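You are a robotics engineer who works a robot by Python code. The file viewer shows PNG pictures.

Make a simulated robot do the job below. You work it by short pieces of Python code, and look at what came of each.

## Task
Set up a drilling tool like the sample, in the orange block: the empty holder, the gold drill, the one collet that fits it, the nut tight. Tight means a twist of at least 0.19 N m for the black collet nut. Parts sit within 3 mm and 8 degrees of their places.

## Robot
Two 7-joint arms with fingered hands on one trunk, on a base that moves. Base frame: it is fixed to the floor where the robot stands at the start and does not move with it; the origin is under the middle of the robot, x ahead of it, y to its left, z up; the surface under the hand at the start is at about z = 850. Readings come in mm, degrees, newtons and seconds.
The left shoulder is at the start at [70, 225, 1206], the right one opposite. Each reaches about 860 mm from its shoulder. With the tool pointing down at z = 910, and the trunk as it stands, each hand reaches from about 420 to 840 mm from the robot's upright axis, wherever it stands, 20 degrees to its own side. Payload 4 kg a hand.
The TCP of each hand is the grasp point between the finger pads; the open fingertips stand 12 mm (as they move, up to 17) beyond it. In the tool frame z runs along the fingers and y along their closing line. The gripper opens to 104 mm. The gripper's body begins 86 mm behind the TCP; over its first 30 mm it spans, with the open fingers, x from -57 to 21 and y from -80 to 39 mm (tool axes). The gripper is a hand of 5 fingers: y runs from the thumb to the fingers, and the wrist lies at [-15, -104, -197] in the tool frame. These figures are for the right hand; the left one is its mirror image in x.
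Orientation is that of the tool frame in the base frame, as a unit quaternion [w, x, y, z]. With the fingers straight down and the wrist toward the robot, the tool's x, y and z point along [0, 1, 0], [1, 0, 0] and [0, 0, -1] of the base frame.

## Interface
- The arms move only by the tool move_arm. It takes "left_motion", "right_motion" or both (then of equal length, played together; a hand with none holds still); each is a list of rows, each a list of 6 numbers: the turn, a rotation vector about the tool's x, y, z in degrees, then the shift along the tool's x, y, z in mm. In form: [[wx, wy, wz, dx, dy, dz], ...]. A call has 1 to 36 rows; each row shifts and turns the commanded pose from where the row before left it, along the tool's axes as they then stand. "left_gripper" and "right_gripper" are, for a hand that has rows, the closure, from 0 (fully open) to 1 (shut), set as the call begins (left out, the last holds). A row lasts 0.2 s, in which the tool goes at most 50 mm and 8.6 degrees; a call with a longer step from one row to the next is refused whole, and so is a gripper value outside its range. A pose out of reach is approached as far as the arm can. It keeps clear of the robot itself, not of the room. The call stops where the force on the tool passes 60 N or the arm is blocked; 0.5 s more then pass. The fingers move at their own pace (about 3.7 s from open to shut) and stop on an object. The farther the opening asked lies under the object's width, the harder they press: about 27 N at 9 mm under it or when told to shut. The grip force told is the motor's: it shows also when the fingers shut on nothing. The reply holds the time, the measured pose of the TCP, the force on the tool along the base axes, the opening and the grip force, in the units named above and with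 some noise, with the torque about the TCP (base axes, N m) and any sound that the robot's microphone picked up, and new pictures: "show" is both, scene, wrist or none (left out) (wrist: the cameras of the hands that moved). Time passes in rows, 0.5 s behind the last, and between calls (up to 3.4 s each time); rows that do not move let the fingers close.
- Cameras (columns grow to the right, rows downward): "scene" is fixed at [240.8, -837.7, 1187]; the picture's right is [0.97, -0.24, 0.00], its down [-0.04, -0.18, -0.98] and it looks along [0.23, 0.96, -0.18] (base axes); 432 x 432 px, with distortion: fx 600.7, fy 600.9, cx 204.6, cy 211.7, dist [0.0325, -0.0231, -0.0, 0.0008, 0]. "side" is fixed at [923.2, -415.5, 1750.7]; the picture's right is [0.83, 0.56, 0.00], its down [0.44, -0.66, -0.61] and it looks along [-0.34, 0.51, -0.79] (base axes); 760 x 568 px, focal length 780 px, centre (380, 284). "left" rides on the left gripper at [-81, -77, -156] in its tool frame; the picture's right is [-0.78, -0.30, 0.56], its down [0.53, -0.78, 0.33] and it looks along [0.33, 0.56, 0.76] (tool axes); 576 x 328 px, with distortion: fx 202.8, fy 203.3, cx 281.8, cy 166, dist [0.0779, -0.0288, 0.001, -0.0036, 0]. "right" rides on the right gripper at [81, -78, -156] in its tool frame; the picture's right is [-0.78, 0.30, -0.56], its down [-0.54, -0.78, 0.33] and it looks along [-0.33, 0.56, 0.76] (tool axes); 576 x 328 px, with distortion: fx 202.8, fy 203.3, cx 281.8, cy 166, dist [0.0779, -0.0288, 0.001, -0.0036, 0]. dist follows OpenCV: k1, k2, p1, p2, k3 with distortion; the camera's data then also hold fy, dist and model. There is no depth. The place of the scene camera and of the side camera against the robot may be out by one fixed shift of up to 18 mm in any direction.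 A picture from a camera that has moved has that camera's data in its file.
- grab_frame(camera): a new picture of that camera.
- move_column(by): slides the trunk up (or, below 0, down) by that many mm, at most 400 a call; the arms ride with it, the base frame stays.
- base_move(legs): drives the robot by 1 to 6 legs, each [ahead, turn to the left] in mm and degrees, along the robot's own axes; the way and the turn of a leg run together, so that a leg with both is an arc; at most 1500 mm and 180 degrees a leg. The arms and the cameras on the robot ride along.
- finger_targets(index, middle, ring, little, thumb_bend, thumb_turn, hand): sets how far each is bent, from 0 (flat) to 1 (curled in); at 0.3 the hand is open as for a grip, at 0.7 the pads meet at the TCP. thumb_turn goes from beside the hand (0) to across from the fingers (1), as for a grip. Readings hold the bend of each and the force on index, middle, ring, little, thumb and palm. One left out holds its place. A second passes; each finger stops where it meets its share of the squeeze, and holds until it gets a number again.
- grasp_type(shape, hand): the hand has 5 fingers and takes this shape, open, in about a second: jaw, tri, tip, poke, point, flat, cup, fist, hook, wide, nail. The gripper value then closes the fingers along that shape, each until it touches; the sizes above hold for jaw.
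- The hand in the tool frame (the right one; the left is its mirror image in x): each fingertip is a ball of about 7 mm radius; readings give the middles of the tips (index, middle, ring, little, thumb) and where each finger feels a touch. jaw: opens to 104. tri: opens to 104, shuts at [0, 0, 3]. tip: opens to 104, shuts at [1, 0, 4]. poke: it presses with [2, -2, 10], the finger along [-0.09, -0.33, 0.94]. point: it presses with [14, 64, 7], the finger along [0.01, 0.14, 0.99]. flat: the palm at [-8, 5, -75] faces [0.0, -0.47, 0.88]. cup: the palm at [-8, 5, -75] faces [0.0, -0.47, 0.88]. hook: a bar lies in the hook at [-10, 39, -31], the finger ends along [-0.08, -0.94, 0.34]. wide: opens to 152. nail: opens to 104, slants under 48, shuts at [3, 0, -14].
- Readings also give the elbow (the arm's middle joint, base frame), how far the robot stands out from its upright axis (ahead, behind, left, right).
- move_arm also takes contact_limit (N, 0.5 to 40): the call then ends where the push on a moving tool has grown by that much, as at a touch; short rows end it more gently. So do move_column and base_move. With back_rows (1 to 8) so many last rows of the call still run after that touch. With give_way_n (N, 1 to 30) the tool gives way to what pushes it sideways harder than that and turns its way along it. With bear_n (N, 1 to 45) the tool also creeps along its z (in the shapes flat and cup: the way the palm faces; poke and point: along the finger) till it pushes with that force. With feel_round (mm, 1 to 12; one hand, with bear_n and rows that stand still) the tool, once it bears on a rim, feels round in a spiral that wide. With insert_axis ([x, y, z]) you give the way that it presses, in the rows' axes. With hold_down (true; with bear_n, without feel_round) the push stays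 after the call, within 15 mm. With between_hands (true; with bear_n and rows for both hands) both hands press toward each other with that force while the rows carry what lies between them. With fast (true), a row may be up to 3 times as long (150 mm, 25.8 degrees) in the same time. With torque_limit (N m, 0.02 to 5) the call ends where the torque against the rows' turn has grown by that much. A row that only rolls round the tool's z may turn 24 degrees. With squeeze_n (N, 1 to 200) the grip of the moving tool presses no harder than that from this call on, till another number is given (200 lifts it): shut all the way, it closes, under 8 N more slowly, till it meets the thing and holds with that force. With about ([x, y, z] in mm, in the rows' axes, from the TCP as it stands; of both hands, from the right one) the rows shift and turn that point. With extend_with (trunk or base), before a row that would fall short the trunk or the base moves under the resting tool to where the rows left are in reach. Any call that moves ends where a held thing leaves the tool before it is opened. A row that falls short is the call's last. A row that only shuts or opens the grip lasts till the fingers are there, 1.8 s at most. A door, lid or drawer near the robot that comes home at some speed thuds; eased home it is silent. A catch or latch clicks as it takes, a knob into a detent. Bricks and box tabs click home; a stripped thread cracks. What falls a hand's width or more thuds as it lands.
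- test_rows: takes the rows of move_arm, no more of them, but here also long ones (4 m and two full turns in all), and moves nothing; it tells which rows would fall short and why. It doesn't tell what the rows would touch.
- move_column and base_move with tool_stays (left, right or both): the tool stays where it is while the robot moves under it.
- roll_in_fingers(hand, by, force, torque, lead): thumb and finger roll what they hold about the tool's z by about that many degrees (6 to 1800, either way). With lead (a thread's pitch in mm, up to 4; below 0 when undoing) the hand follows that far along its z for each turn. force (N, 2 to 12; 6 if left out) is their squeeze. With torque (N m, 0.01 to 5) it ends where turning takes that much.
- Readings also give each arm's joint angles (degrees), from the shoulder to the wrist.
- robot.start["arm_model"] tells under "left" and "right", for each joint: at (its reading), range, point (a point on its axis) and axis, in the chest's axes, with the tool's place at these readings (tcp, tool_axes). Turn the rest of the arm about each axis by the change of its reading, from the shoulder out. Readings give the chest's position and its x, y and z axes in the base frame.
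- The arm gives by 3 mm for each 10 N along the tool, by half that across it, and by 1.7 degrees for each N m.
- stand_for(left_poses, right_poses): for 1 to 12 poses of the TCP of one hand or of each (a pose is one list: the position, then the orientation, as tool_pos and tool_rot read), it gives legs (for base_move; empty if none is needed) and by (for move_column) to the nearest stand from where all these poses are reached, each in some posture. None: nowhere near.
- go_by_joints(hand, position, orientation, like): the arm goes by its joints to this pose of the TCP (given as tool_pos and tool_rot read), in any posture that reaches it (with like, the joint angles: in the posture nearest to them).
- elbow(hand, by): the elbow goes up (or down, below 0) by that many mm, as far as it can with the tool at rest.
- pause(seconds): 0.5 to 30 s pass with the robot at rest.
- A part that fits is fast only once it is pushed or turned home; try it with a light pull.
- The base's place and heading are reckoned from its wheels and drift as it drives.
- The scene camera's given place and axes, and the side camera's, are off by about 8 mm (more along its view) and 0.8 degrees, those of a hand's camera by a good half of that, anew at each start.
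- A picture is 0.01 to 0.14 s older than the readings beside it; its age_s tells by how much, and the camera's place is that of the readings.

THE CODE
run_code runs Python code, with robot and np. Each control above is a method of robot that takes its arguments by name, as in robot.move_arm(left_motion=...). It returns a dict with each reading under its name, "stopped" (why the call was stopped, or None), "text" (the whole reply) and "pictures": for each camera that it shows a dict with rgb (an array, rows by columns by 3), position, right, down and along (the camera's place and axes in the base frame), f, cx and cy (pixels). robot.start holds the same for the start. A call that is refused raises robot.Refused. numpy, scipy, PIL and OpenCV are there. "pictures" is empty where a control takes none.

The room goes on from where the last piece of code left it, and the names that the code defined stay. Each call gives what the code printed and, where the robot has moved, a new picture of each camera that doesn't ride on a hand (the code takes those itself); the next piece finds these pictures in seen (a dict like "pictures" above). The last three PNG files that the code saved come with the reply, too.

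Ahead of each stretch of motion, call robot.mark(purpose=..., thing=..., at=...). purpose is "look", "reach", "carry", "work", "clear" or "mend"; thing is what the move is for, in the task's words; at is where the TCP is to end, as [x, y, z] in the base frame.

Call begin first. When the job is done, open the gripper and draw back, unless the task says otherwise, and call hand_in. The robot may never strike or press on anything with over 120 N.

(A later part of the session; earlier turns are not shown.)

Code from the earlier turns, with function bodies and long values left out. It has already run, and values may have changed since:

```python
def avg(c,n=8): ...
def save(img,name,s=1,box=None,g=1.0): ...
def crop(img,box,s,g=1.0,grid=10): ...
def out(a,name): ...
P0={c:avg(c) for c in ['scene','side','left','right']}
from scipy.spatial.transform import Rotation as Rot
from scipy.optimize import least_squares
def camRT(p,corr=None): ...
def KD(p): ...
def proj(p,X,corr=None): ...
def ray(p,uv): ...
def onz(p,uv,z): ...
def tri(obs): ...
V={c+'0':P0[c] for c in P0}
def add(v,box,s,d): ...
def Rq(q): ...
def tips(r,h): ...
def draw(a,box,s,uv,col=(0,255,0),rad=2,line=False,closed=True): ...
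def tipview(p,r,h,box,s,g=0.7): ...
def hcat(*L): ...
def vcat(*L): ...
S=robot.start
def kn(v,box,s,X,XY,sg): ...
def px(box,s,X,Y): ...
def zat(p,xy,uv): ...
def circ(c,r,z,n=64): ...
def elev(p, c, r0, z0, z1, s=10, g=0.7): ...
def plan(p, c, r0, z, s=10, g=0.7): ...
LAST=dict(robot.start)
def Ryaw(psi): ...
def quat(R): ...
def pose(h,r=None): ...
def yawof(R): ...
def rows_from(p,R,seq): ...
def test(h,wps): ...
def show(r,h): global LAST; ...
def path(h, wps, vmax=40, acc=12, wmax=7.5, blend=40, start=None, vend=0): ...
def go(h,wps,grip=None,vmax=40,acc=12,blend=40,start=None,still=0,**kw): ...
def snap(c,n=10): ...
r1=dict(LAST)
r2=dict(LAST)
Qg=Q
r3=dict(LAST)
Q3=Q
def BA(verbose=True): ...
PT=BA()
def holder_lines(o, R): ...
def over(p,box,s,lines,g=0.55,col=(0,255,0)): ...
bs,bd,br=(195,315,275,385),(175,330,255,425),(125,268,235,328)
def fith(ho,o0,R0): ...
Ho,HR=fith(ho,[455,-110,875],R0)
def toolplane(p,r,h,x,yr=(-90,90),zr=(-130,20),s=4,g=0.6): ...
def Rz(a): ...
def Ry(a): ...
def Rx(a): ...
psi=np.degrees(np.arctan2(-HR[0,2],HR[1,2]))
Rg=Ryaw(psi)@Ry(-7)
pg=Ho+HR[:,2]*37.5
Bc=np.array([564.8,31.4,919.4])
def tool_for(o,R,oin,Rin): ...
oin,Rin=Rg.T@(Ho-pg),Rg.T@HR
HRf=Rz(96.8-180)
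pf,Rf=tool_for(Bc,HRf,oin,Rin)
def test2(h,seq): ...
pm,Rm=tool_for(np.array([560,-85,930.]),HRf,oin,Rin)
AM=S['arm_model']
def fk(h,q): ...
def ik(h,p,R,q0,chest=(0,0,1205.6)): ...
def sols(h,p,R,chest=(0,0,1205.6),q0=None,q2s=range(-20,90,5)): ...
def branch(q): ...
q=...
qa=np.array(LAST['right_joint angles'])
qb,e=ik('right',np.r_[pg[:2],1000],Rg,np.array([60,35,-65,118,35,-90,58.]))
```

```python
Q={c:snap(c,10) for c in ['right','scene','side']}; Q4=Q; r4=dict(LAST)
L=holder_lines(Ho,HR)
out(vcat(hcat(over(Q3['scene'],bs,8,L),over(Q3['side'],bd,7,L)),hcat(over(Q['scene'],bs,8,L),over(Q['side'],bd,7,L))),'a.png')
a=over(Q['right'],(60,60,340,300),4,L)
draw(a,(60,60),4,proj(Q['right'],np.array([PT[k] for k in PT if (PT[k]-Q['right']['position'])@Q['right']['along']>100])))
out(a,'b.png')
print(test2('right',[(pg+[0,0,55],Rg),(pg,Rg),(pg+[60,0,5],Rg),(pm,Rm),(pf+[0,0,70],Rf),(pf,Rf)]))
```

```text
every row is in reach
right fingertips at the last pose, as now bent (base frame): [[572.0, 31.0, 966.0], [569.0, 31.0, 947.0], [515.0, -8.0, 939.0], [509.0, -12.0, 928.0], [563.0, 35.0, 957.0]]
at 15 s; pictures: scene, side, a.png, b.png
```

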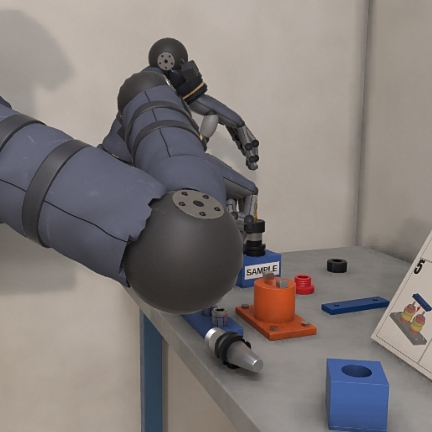

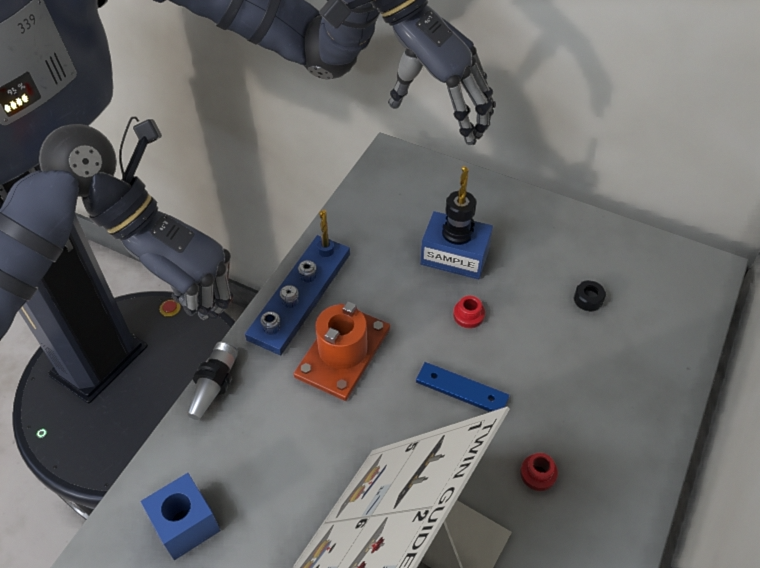

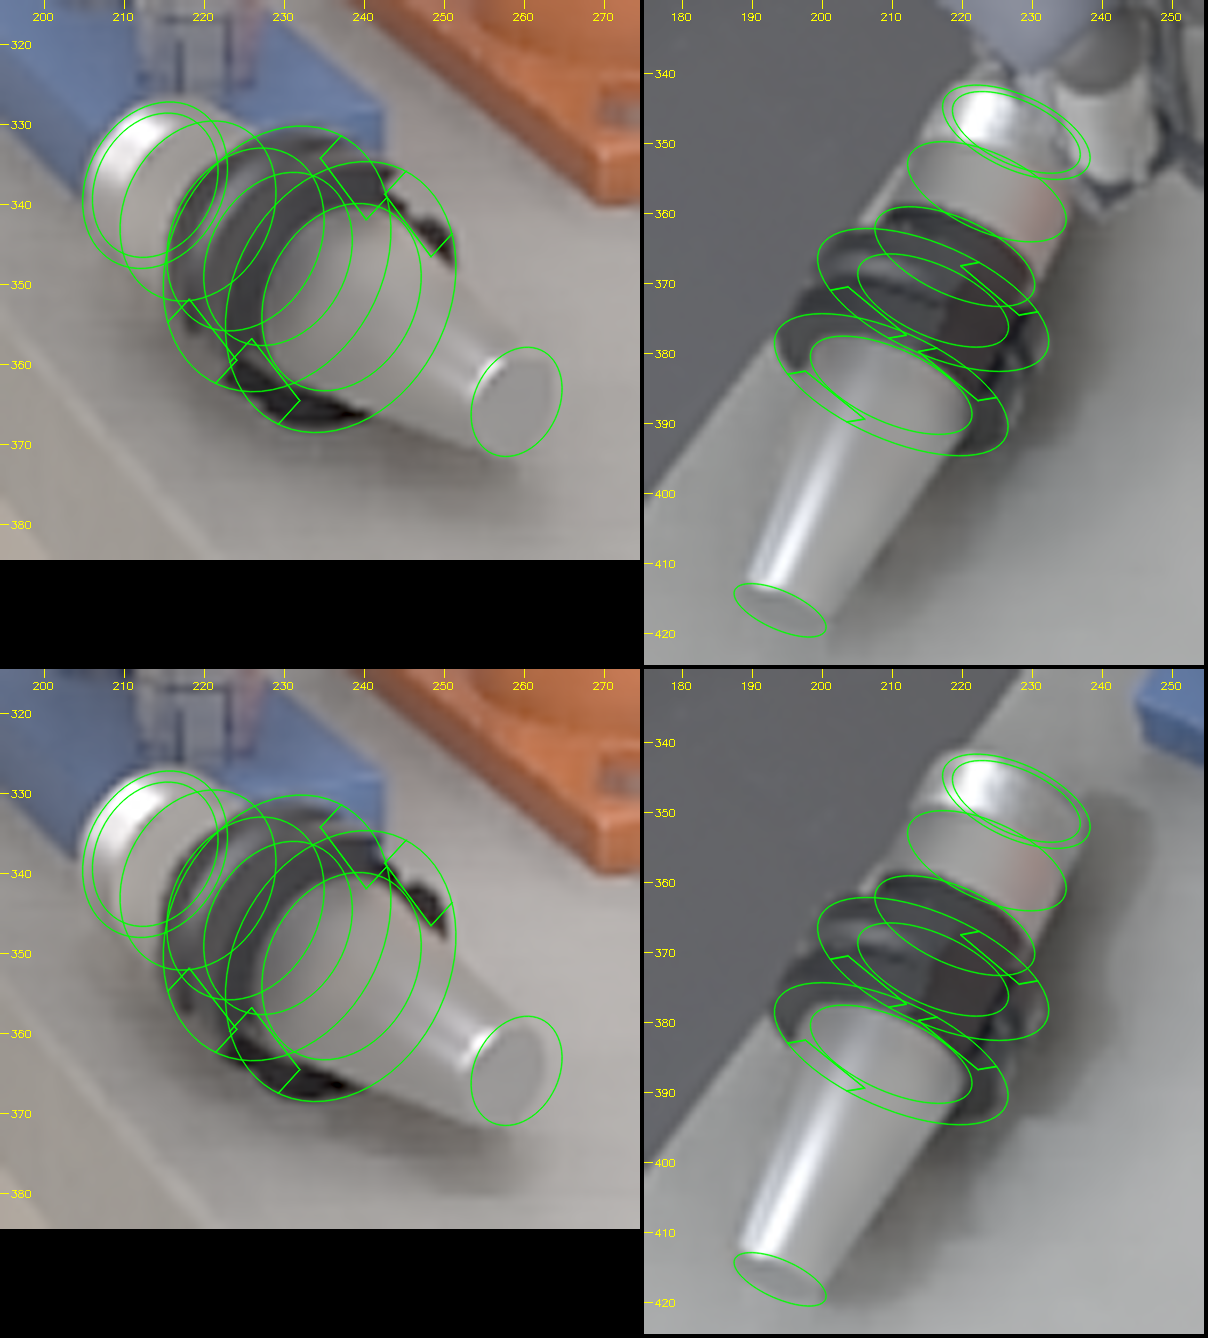

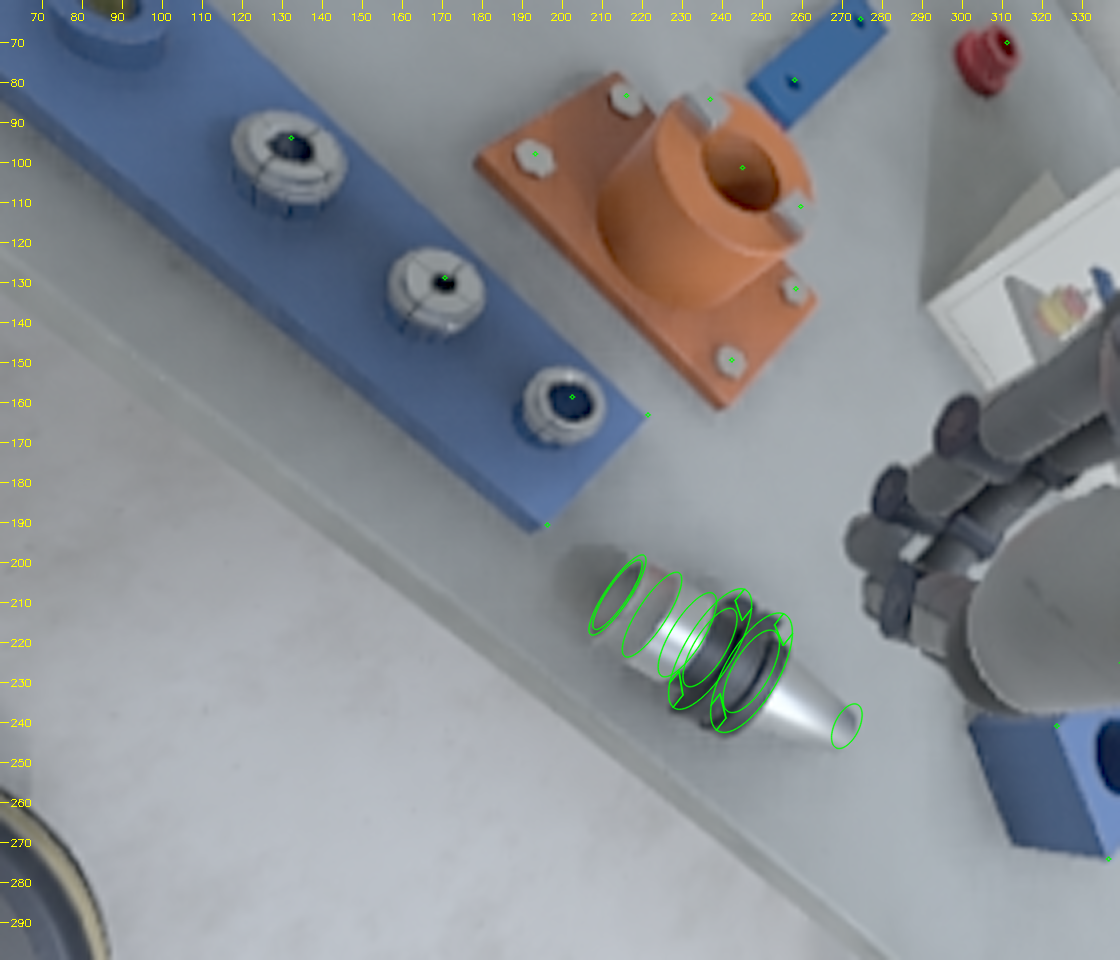

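```python
pg2=pg+np.array([-1.3,-0.4,0])
r=go('right',[(pg2,Rg)],grip=0.5,vmax=12,acc=5)
r=show(robot.move_arm(right_motion=[[0]*6]*2,right_gripper=1.0,squeeze_n=16),'right')
Q={c:snap(c,10) for c in ['right','scene','side']}; Q5=Q; r5=dict(LAST)
out(hcat(over(Q['right'],(230,150,350,270),6,L),crop(Q['right']['rgb'],(230,150,350,270),6,0.55)),'a.png')
```

```text
t 18.0 stop None | right [447.1 -79.6 874.1] yaw 17.4 zax [ 0.039 -0.115 -0.993] F [-1.0, -0.7, -0.2] T [-0.04, 0.0, -0.01] w 51.6 gf 0.0
   ff [0.0, 0.0, 0.0, 0.0, 0.0, 0.1] tips [[9.3, 32.3, 4.0], [-9.5, 32.7, 4.5], [-25.0, -6.7, -55.6], [-37.6, -8.3, -62.2], [0.3, -33.9, 3.3]] 
   q [49.6, 36.3, -74.7, 125.5, 21.9, -87.8, 59.9] elbow [282.9, -404.9, 1026.5] chest [-0.1, -0.6, 1204.7]
   + right joints allow a turn about the tool's z of : [90.0, -240.0]
t 20.1 stop None | right [447.3 -79.3 874.2] yaw 17.5 zax [ 0.042 -0.115 -0.992] F [0.2, 0.8, -0.7] T [-0.02, 0.0, 0.08] w 24.4 gf 15.6
   ff [7.0, 7.9, 0.0, 0.0, 14.3, 0.0] tips [[8.2, 17.5, 3.7], [-8.8, 18.5, 4.2], [-25.4, -7.1, -62.1], [-36.2, -7.2, -67.3], [-0.2, -22.2, 2.9]] 
   q [49.6, 36.3, -74.7, 125.5, 22.0, -87.8, 59.8] elbow [282.9, -404.9, 1026.5] chest [-0.0, -0.4, 1204.7]
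   + left_mean force : [-0.2, 0.07, 0.07]
   + right_mean force : [0.1, 0.27, 0.06]
   + right_touch : [[7.8, 13.2, 4.7], [-9.0, 14.4, 4.2], None, None, [0.0, -16.8, 3.4]]
   + right joints allow a turn about the tool's z of : [90.0, -240.0]
at 20 s; pictures: scene, side, a.png
```

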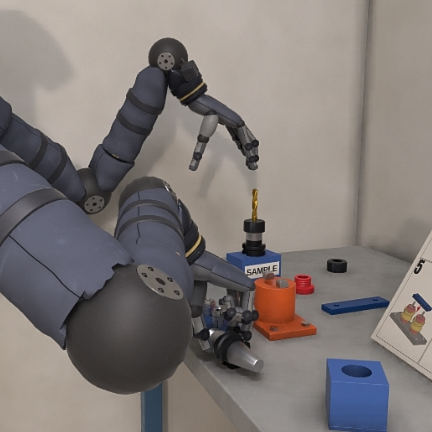

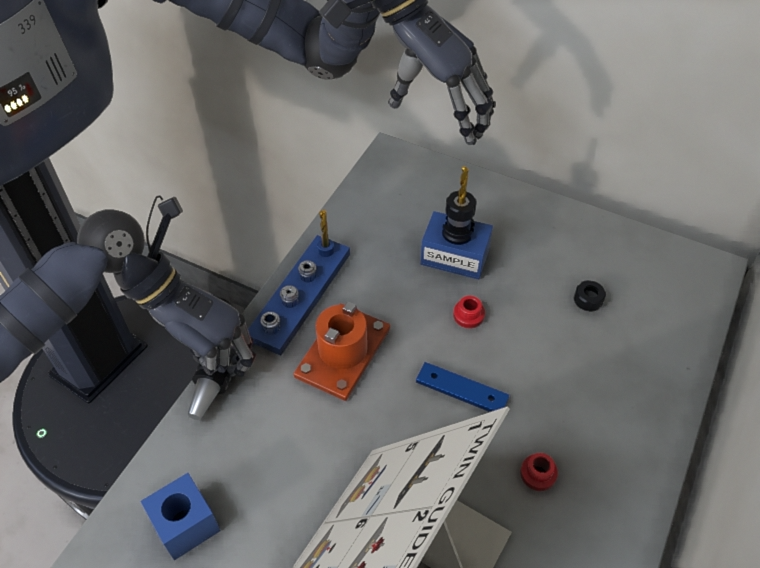

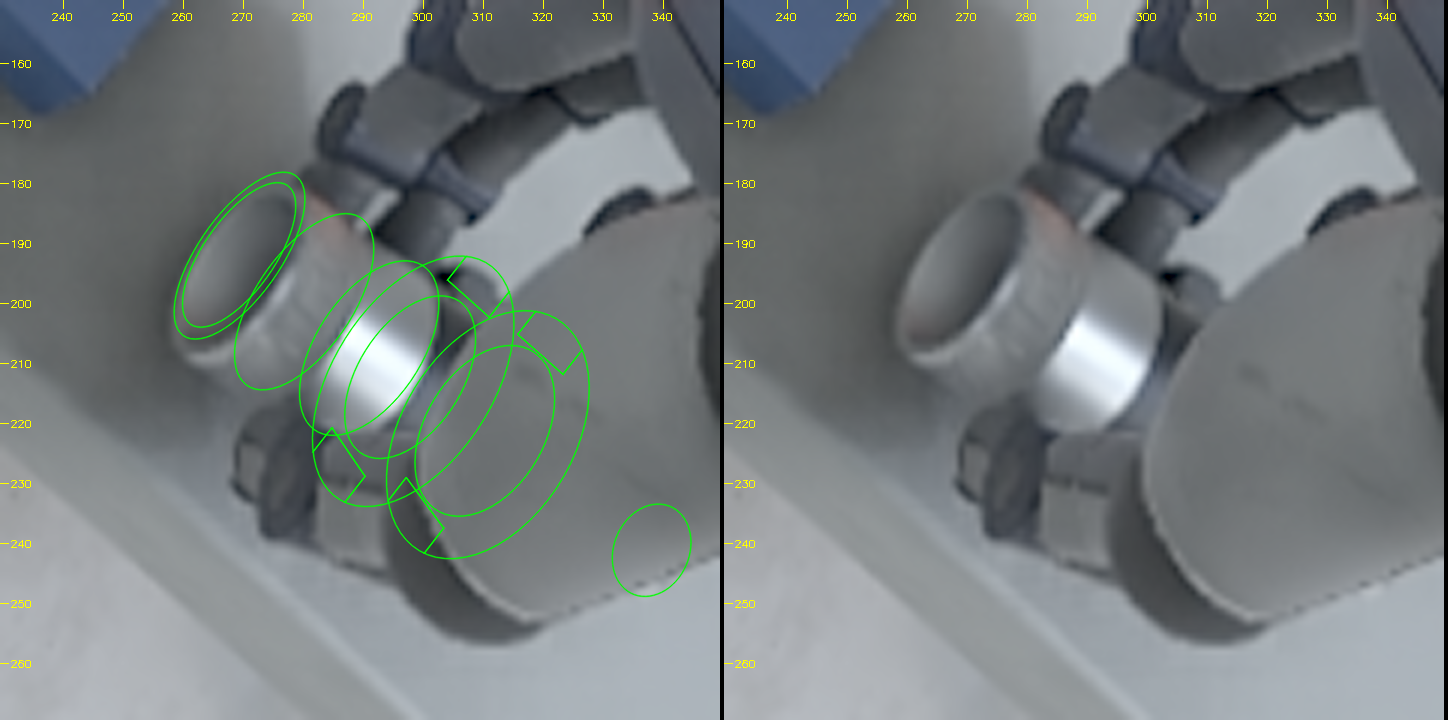

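```python
bs2=(185,295,275,385)
a=tipview(Q['scene'],r5,'right',bs2,8,0.55)
for l in L: draw(a,bs2,8,proj(Q['scene'],l),(255,255,0),line=True)
out(hcat(a,crop(Q['scene']['rgb'],bs2,8,0.55)),'a.png')
a=tipview(Q['right'],r5,'right',(0,0,350,270),4)
draw(a,(0,0),4,proj(Q['right'],np.array([PT[k] for k in PT if (PT[k]-Q['right']['position'])@Q['right']['along']>60])))
out(a,'b.png')
for q_,r_ in [(P0,S),({'right':V['right1']},r1),(Qg,r2),(Q3,r3),(Q4,r4),(Q5,r5)]:
    p_,R_=pose('right',r_); Rc,tc=camRT(q_['right']); print((R_.T@(tc-p_)).round(1), np.degrees(Rot.from_matrix(R_.T@Rc).as_rotvec()).round(2))
```

```text
[  82.1  -78.3 -156.4] [-38.6   38.39 143.74]
[  81.3  -77.9 -155.6] [-38.9   38.44 143.72]
[  82.6  -78.5 -155.9] [-38.58  38.73 143.42]
[  81.4  -79.5 -158.1] [-38.41  38.62 143.53]
[  83.2  -79.8 -157.1] [-38.77  38.54 143.61]
[  82.5  -78.3 -157.9] [-38.49  38.36 143.66]
at 20 s; pictures: a.png, b.png
```

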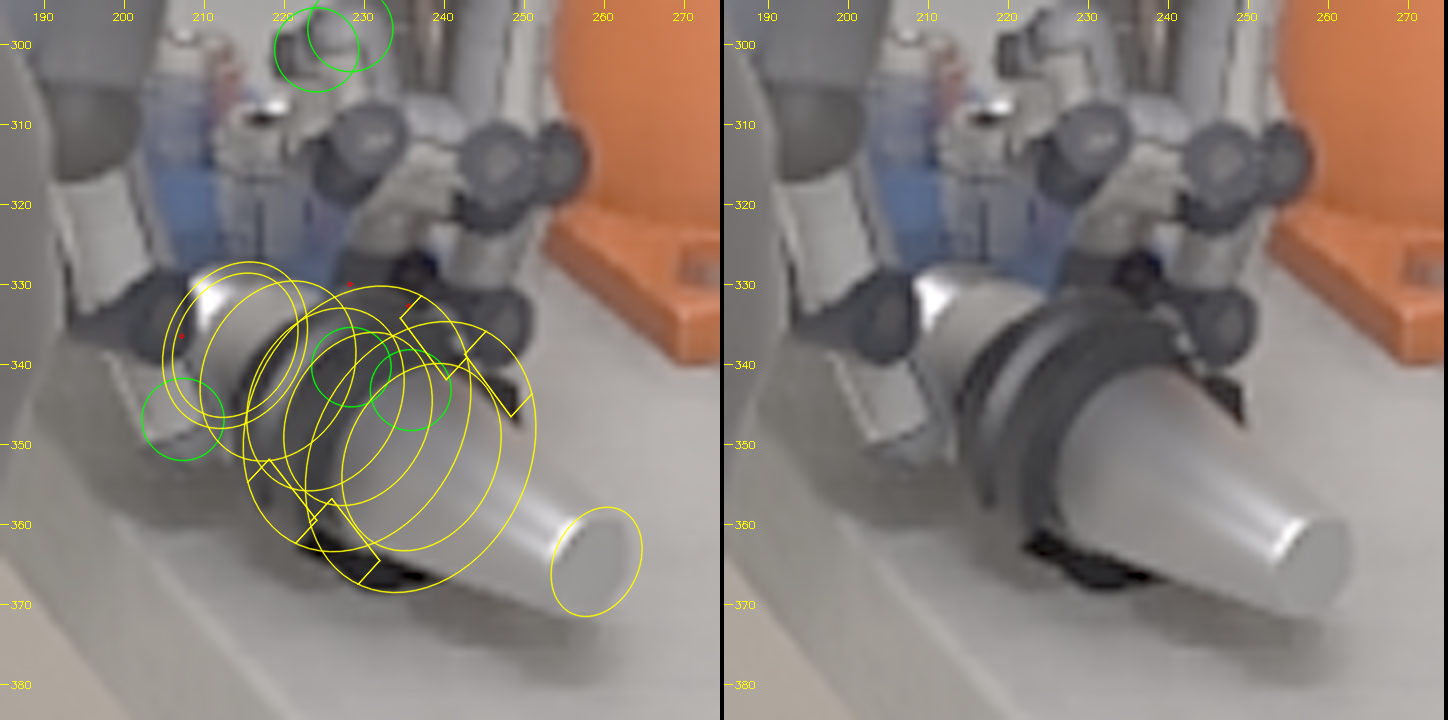

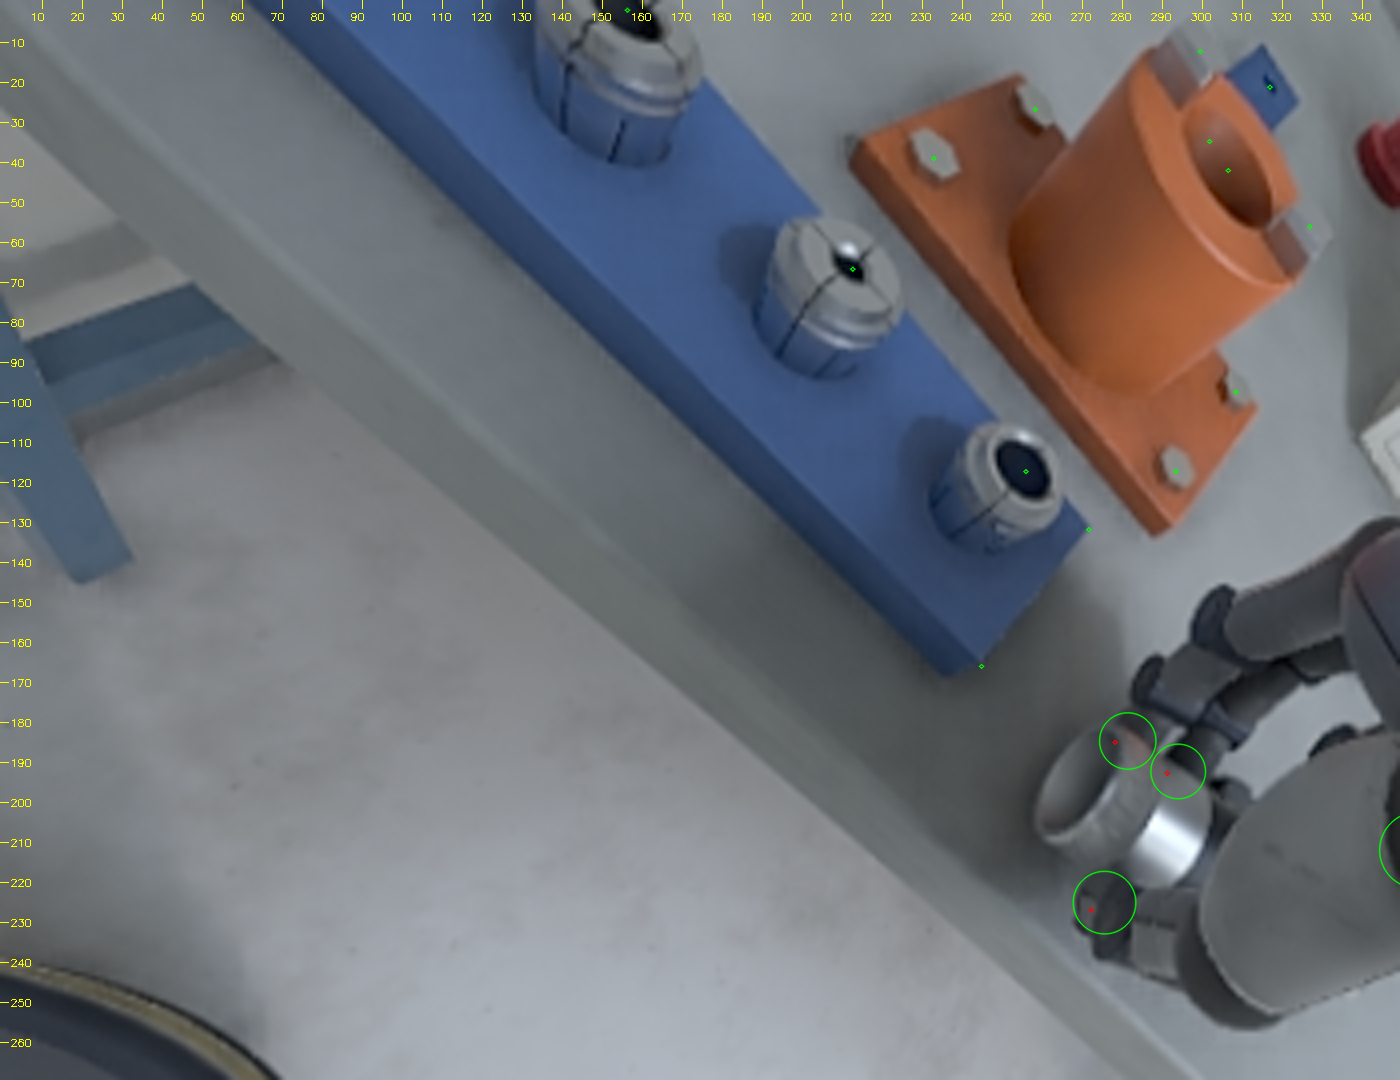

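```python
p_,R_=pose('right')
r=go('right',[(p_+[2,0,6],Rg),(p_+[22,0,9],Rg)],vmax=6,acc=3,blend=4,still=3)
Q={c:snap(c,10) for c in ['right','scene','side']}; Q6=Q; r6=dict(LAST)
out(hcat(crop(Q5['right']['rgb'],(230,150,350,270),6,0.55),crop(Q['right']['rgb'],(230,150,350,270),6,0.55)),'a.png')
out(hcat(crop(Q['scene']['rgb'],(200,290,290,385),8,0.55),crop(Q['side']['rgb'],(180,340,270,435),8,0.55)),'b.png')
```

```text
t 22.3 stop None | right [468.4 -79.7 882. ] yaw 17.5 zax [ 0.029 -0.113 -0.993] F [-0.4, 0.1, -2.3] T [0.05, 0.02, -0.04] w 24.1 gf 16.0
   ff [7.3, 7.1, 0.1, 0.0, 15.3, 0.1] tips [[8.2, 17.5, 3.7], [-9.1, 17.4, 3.3], [-25.2, -3.5, -64.6], [-36.7, -5.7, -69.7], [-0.2, -22.2, 2.9]] 
   q [51.4, 35.6, -72.7, 122.2, 25.4, -86.5, 57.4] elbow [291.1, -402.8, 1037.9] chest [0.1, -0.6, 1204.7]
   + left_mean force : [0.12, -0.32, -0.14]
   + right_mean force : [-0.5, -0.14, -2.12]
   + right_touch : [[8.6, 12.8, 3.4], [-10.0, 13.1, 3.7], None, None, [0.0, -16.7, 2.5]]
   + right joints allow a turn about the tool's z of : [40.0, -230.0]
at 22 s; pictures: scene, side, a.png, b.png
```

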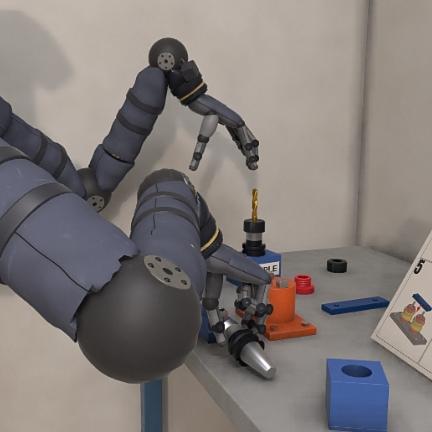

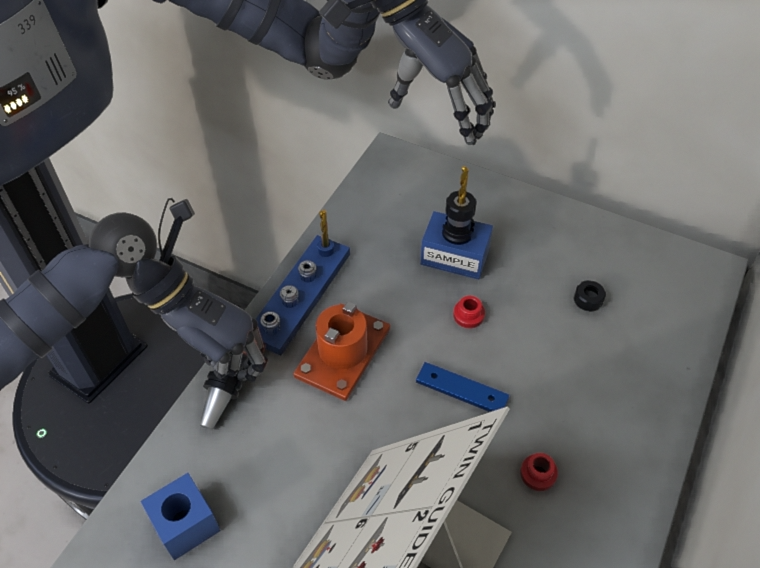

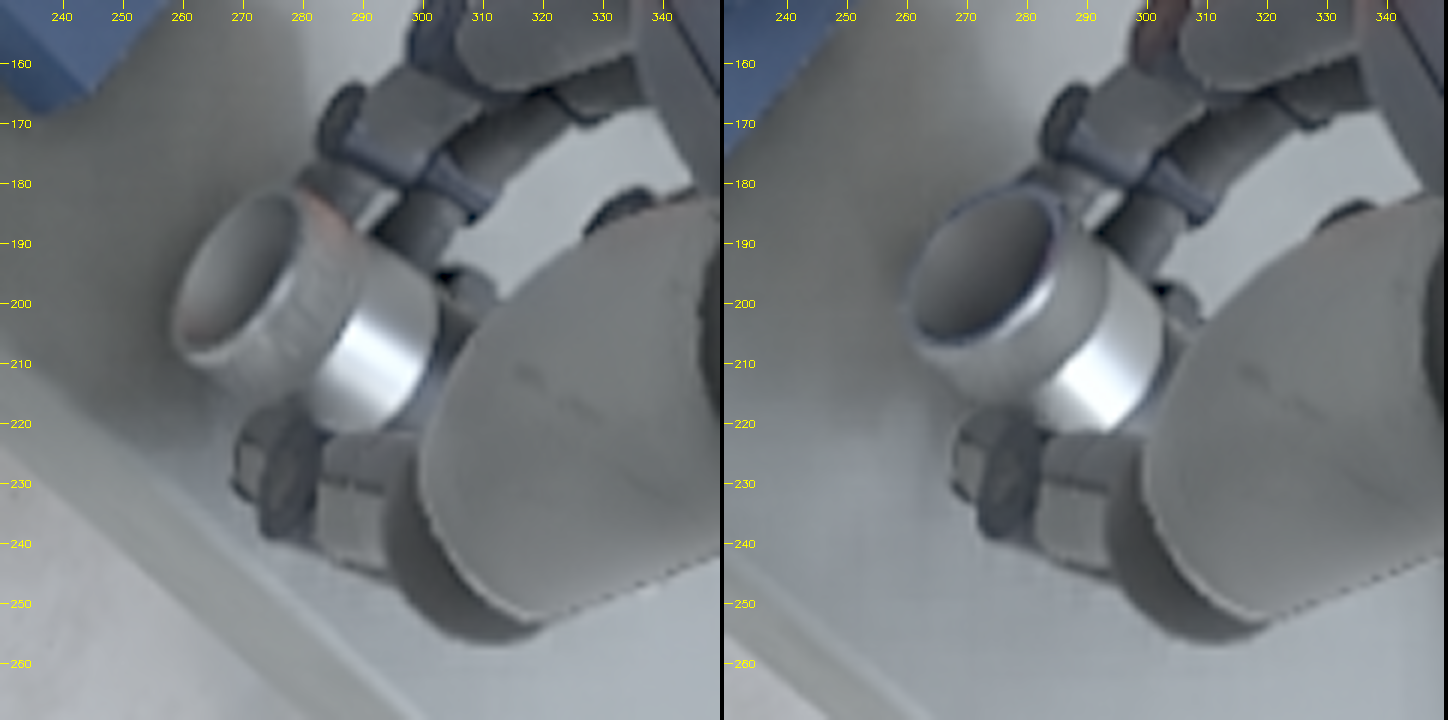

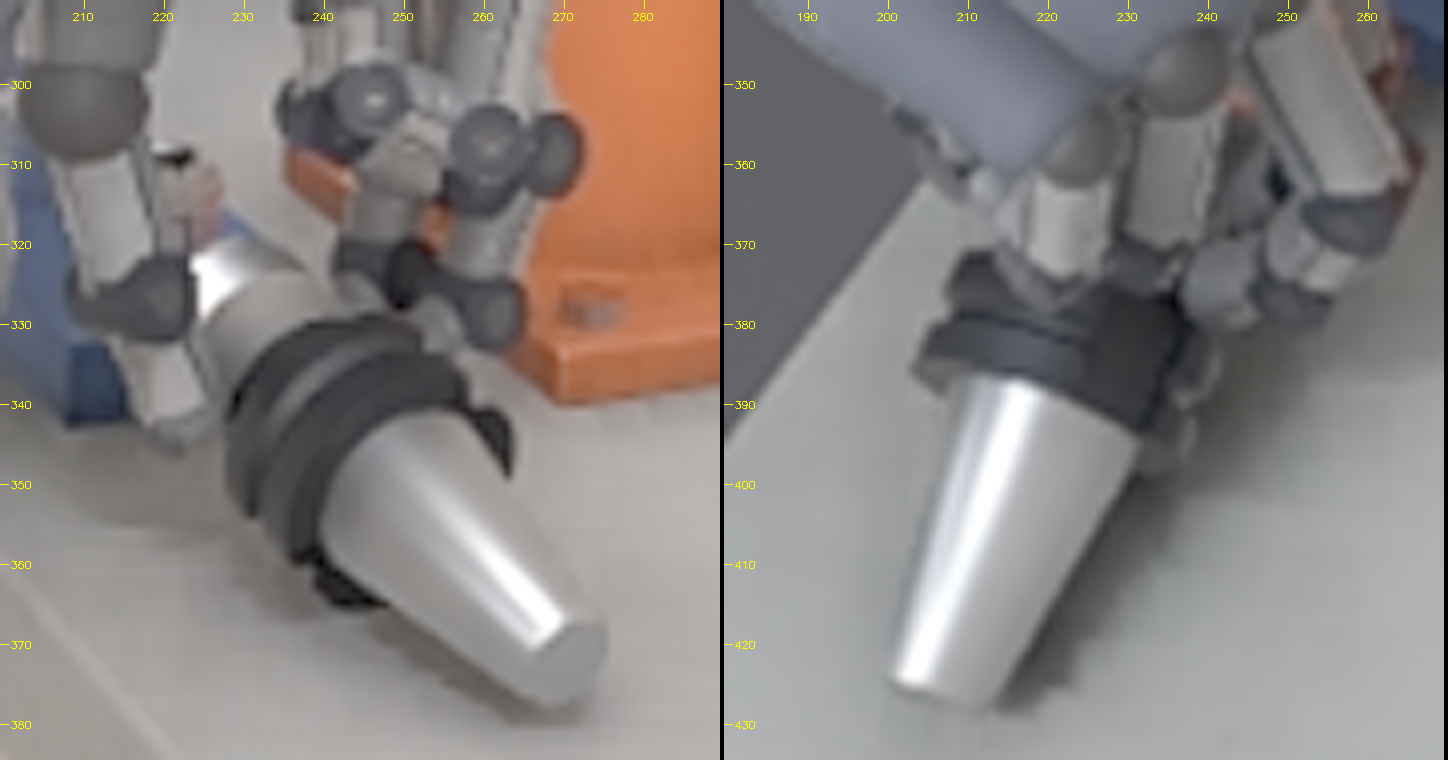

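```python
b1,b2,b3=(200,290),(180,340),(230,150)
ho=[(Q['scene'],px(b1,8,569,663),(0,0,-48.4)),(Q['side'],px(b2,8,218,700),(0,0,-48.4)),(Q['right'],px(b3,6,261,265),(0,0,58)),
    (Q['scene'],px(b1,8,467,378),(21,-8,0)),(Q['side'],px(b2,8,362,393),(16.3,-8,0)),(Q['side'],px(b2,8,417,432),(16.3,8,0))]
Ho,HR=fith(ho,Ho+[20,0,0],HR); print(Ho,HR.round(3))
def holder_lines(o,R):
    L=[circ((0,0),r,z) for r,z in [(8.5,-48),(15.7,0),(22.3,0),(22.3,19),(15,19),(15.7,29),(15.7,44),(15,58),(13,58)]]
    for sg in(1,-1):
        for z in(0,19): L.append(np.array([[sg*20.8,8,z],[sg*16.3,8,z],[sg*16.3,-8,z],[sg*20.8,-8,z],[sg*16.3,-8,z],[sg*16.3,8,z]]))
    return [o+l@R.T for l in L]
L=holder_lines(Ho,HR)
out(vcat(hcat(over(Q['scene'],(200,290,290,385),7,L),over(Q['side'],(180,340,270,435),7,L)),over(Q['right'],(230,150,350,270),5,L)),'a.png')
p_,R_=pose('right'); oin,Rin=R_.T@(Ho-p_),R_.T@HR; print('in tool',oin,Rin.round(3),'axis at thumb',oin+Rin[:,2]*37,'lowest',L[0][:,2].min())
pf,Rf=tool_for(Bc,HRf,oin,Rin); print(pf,Rf.round(2))
def standup(n=22,tip1=(535,-105),el1=70):
    tip0=Ho-48.2*HR[:,2]; el0=np.degrees(np.arcsin(HR[2,2])); zl=L[0][:,2].min()
    ax=np.cross(HR[:,2],[0,0,1]);ax/=np.linalg.norm(ax)
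    Rup=Rot.from_rotvec(ax*np.radians(90-el0)).as_matrix()@HR
    dy=np.degrees(Rot.from_matrix(HRf@Rup.T).as_rotvec()[2]); print('yaw change',dy,'el0',el0)
    v=np.minimum(1,np.minimum((np.arange(n)+.7)/3,(n-np.arange(n)-.3)/3)); u=np.cumsum(v)/v.sum(); seq=[]
    for k in u:
        el=el0+(el1-el0)*k
        R=Rz(dy*k*0.85)@Rot.from_rotvec(ax*np.radians(el-el0)).as_matrix()@HR
        tip=np.r_[tip0[:2]+(np.array(tip1)-tip0[:2])*k, zl+8.5*np.cos(np.radians(el))+0.5+7*k**3]
        seq.append(tool_for(tip+48.2*R[:,2],R,oin,Rin))
    return seq
seq=standup()
HP=np.array([(-50,35,-30),(-55,35,-80),(-55,0,-40),(-57,-40,-120),(-60,-70,-155),(0,-30,10),(0,30,10),(20,45,-30),(81,-78,-156)],float)
for p2,R2 in seq[::3]:
    W=p2+HP@R2.T; print(p2.round(0),'low',W[np.argmin(W[:,2])].round(0),'nearest stand',np.linalg.norm(W-[550,-267,890],axis=1).min().round(0))
rows=rows_from(p_,R_,seq); print(np.abs(np.array(rows)).max(0)); print(robot.test_rows(right_motion=rows+rows_from(*seq[-1],[(pf+[0,0,70],Rf),(pf,Rf)]))['text'])
```

```text
[-0.3  0.1  0.1 -0.6 -0.4  0.2  1.5 -0.  -1.4  0.2  0.9 -0.3]
[ 476.49837783 -114.57458816  873.71006899] [[ 0.832  0.474 -0.289]
 [ 0.105  0.376  0.921]
 [ 0.545 -0.796  0.263]]
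in tool [-34.48887761  -2.71068987  12.39810713] [[-0.213  0.306  0.928]
 [ 0.821  0.57  -0.   ]
 [-0.529  0.762 -0.373]] axis at thumb [-0.15734915 -2.71472405 -1.39849163] lowest 852.9058416672249
[567.61597555  30.26891828 956.02423398] [[ 0.28  0.66  0.69]
 [ 0.25 -0.75  0.62]
 [ 0.93 -0.   -0.37]]
yaw change -66.22097139477144 el0 15.222108432555274
[470. -79. 883.] low [499. -71. 873.] nearest stand 159.0
[486. -73. 893.] low [516. -68. 883.] nearest stand 155.0
[505. -70. 904.] low [535. -68. 894.] nearest stand 148.0
[522. -70. 914.] low [552. -71. 904.] nearest stand 141.0
[536. -72. 923.] low [566. -76. 914.] nearest stand 131.0
[547. -76. 931.] low [577. -84. 923.] nearest stand 121.0
[554. -81. 939.] low [ 551. -147.  926.] nearest stand 113.0
[556. -83. 943.] low [ 549. -148.  925.] nearest stand 112.0
[1.94442183 2.84109156 2.88396873 1.28959047 6.80231927 3.83394631]
every row is in reach
right fingertips at the last pose, as now bent (base frame): [[585.0, 21.0, 962.0], [580.0, 16.0, 946.0], [513.0, -13.0, 957.0], [506.0, -19.0, 948.0], [556.0, 48.0, 955.0]]
at 22 s; pictures: scene, side, a.png
```

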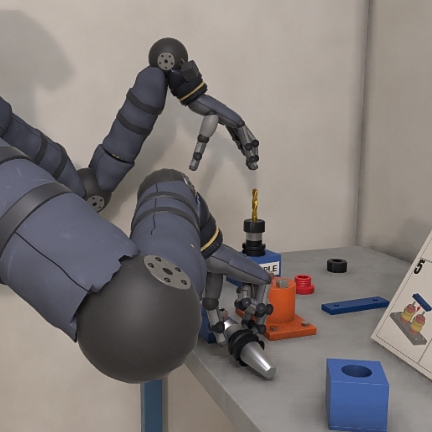

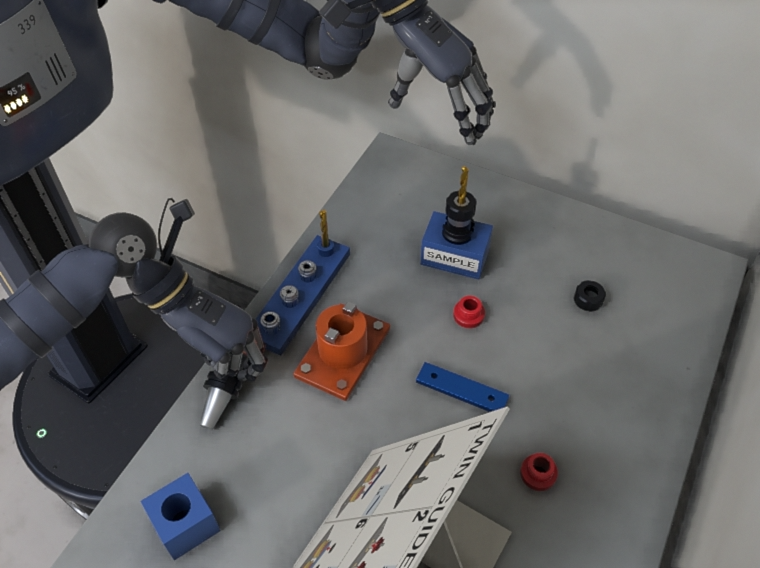

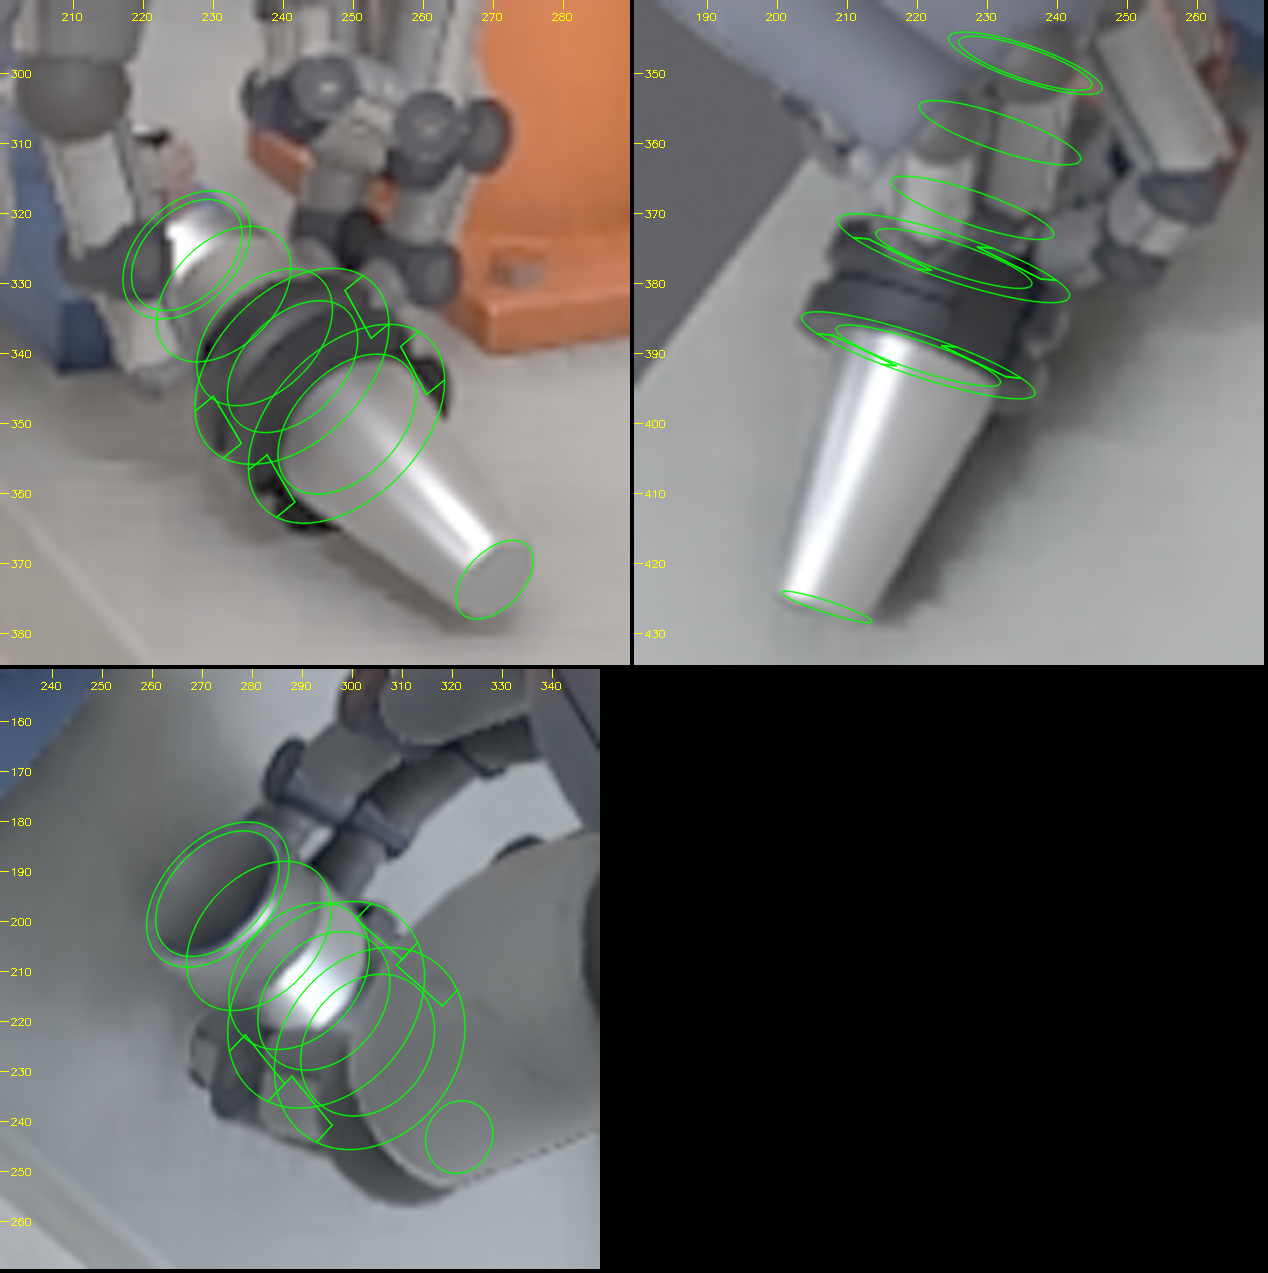

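```python
seq=standup(22,(548,-98),82)
robot.mark(purpose='mend',thing='the empty holder',at=[float(v) for v in seq[-1][0]])
r=show(robot.move_arm(right_motion=rows_from(*pose('right'),seq)),'right')
Q={c:snap(c,10) for c in ['right','scene','side']}; Q7=Q; r7=dict(LAST)
def heldlines():
    p_,R_=pose('right'); return holder_lines(p_+R_@oin,R_@Rin)
def boxof(p,L,m=12):
    u=proj(p,np.vstack(L)); Hh,W=p['rgb'].shape[:2]
    return (max(0,int(u[:,0].min()-m)),max(0,int(u[:,1].min()-m)),min(W,int(u[:,0].max()+m)),min(Hh,int(u[:,1].max()+m)))
def views(Q,L,cs,size=560,m=12,g=0.55):
    A=[];Bq=[];BX={}
    for c in cs:
        b=boxof(Q[c],L,m); s=max(2,int(size/max(b[2]-b[0],b[3]-b[1]))); BX[c]=(b,s)
        A.append(over(Q[c],b,s,L,g));Bq.append(crop(Q[c]['rgb'],b,s,g))
    print(BX,'x offsets',np.cumsum([0]+[a.shape[1]+4 for a in A]))
    out(hcat(*A),'a.png');out(hcat(*Bq),'b.png'); return BX
BX=views(Q,heldlines(),['scene','side','right'],700)
```

```text
yaw change -66.22097139477144 el0 15.222108432555274
t 27.0 stop None | right [557.5 -89.5 944.1] yaw -38.7 zax [ 0.541  0.675 -0.502] F [0.3, -0.7, -3.8] T [-0.04, -0.02, -0.03] w 23.5 gf 16.1
   ff [5.5, 8.2, 0.1, 0.0, 13.7, 0.0] tips [[8.9, 15.9, 4.3], [-9.1, 17.4, 3.3], [-25.2, -3.5, -64.6], [-36.7, -5.7, -69.7], [1.5, -22.1, 2.4]] 
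   q [18.9, 33.0, -41.2, 121.5, -6.5, -60.1, 118.7] elbow [175.7, -394.6, 942.0] chest [0.4, -0.6, 1204.9]
   + right_touch : [[6.9, 12.2, 2.0], [-9.5, 13.7, 4.7], None, None, [-0.6, -17.2, 0.9]]
   + right joints allow a turn about the tool's z of : [100.0, -330.0]
{'scene': ((268, 260, 325, 363), 6), 'side': ((243, 344, 304, 430), 8), 'right': ((249, 167, 341, 261), 7)} x offsets [   0  346  838 1486]
at 27 s; pictures: scene, side, a.png, b.png
```

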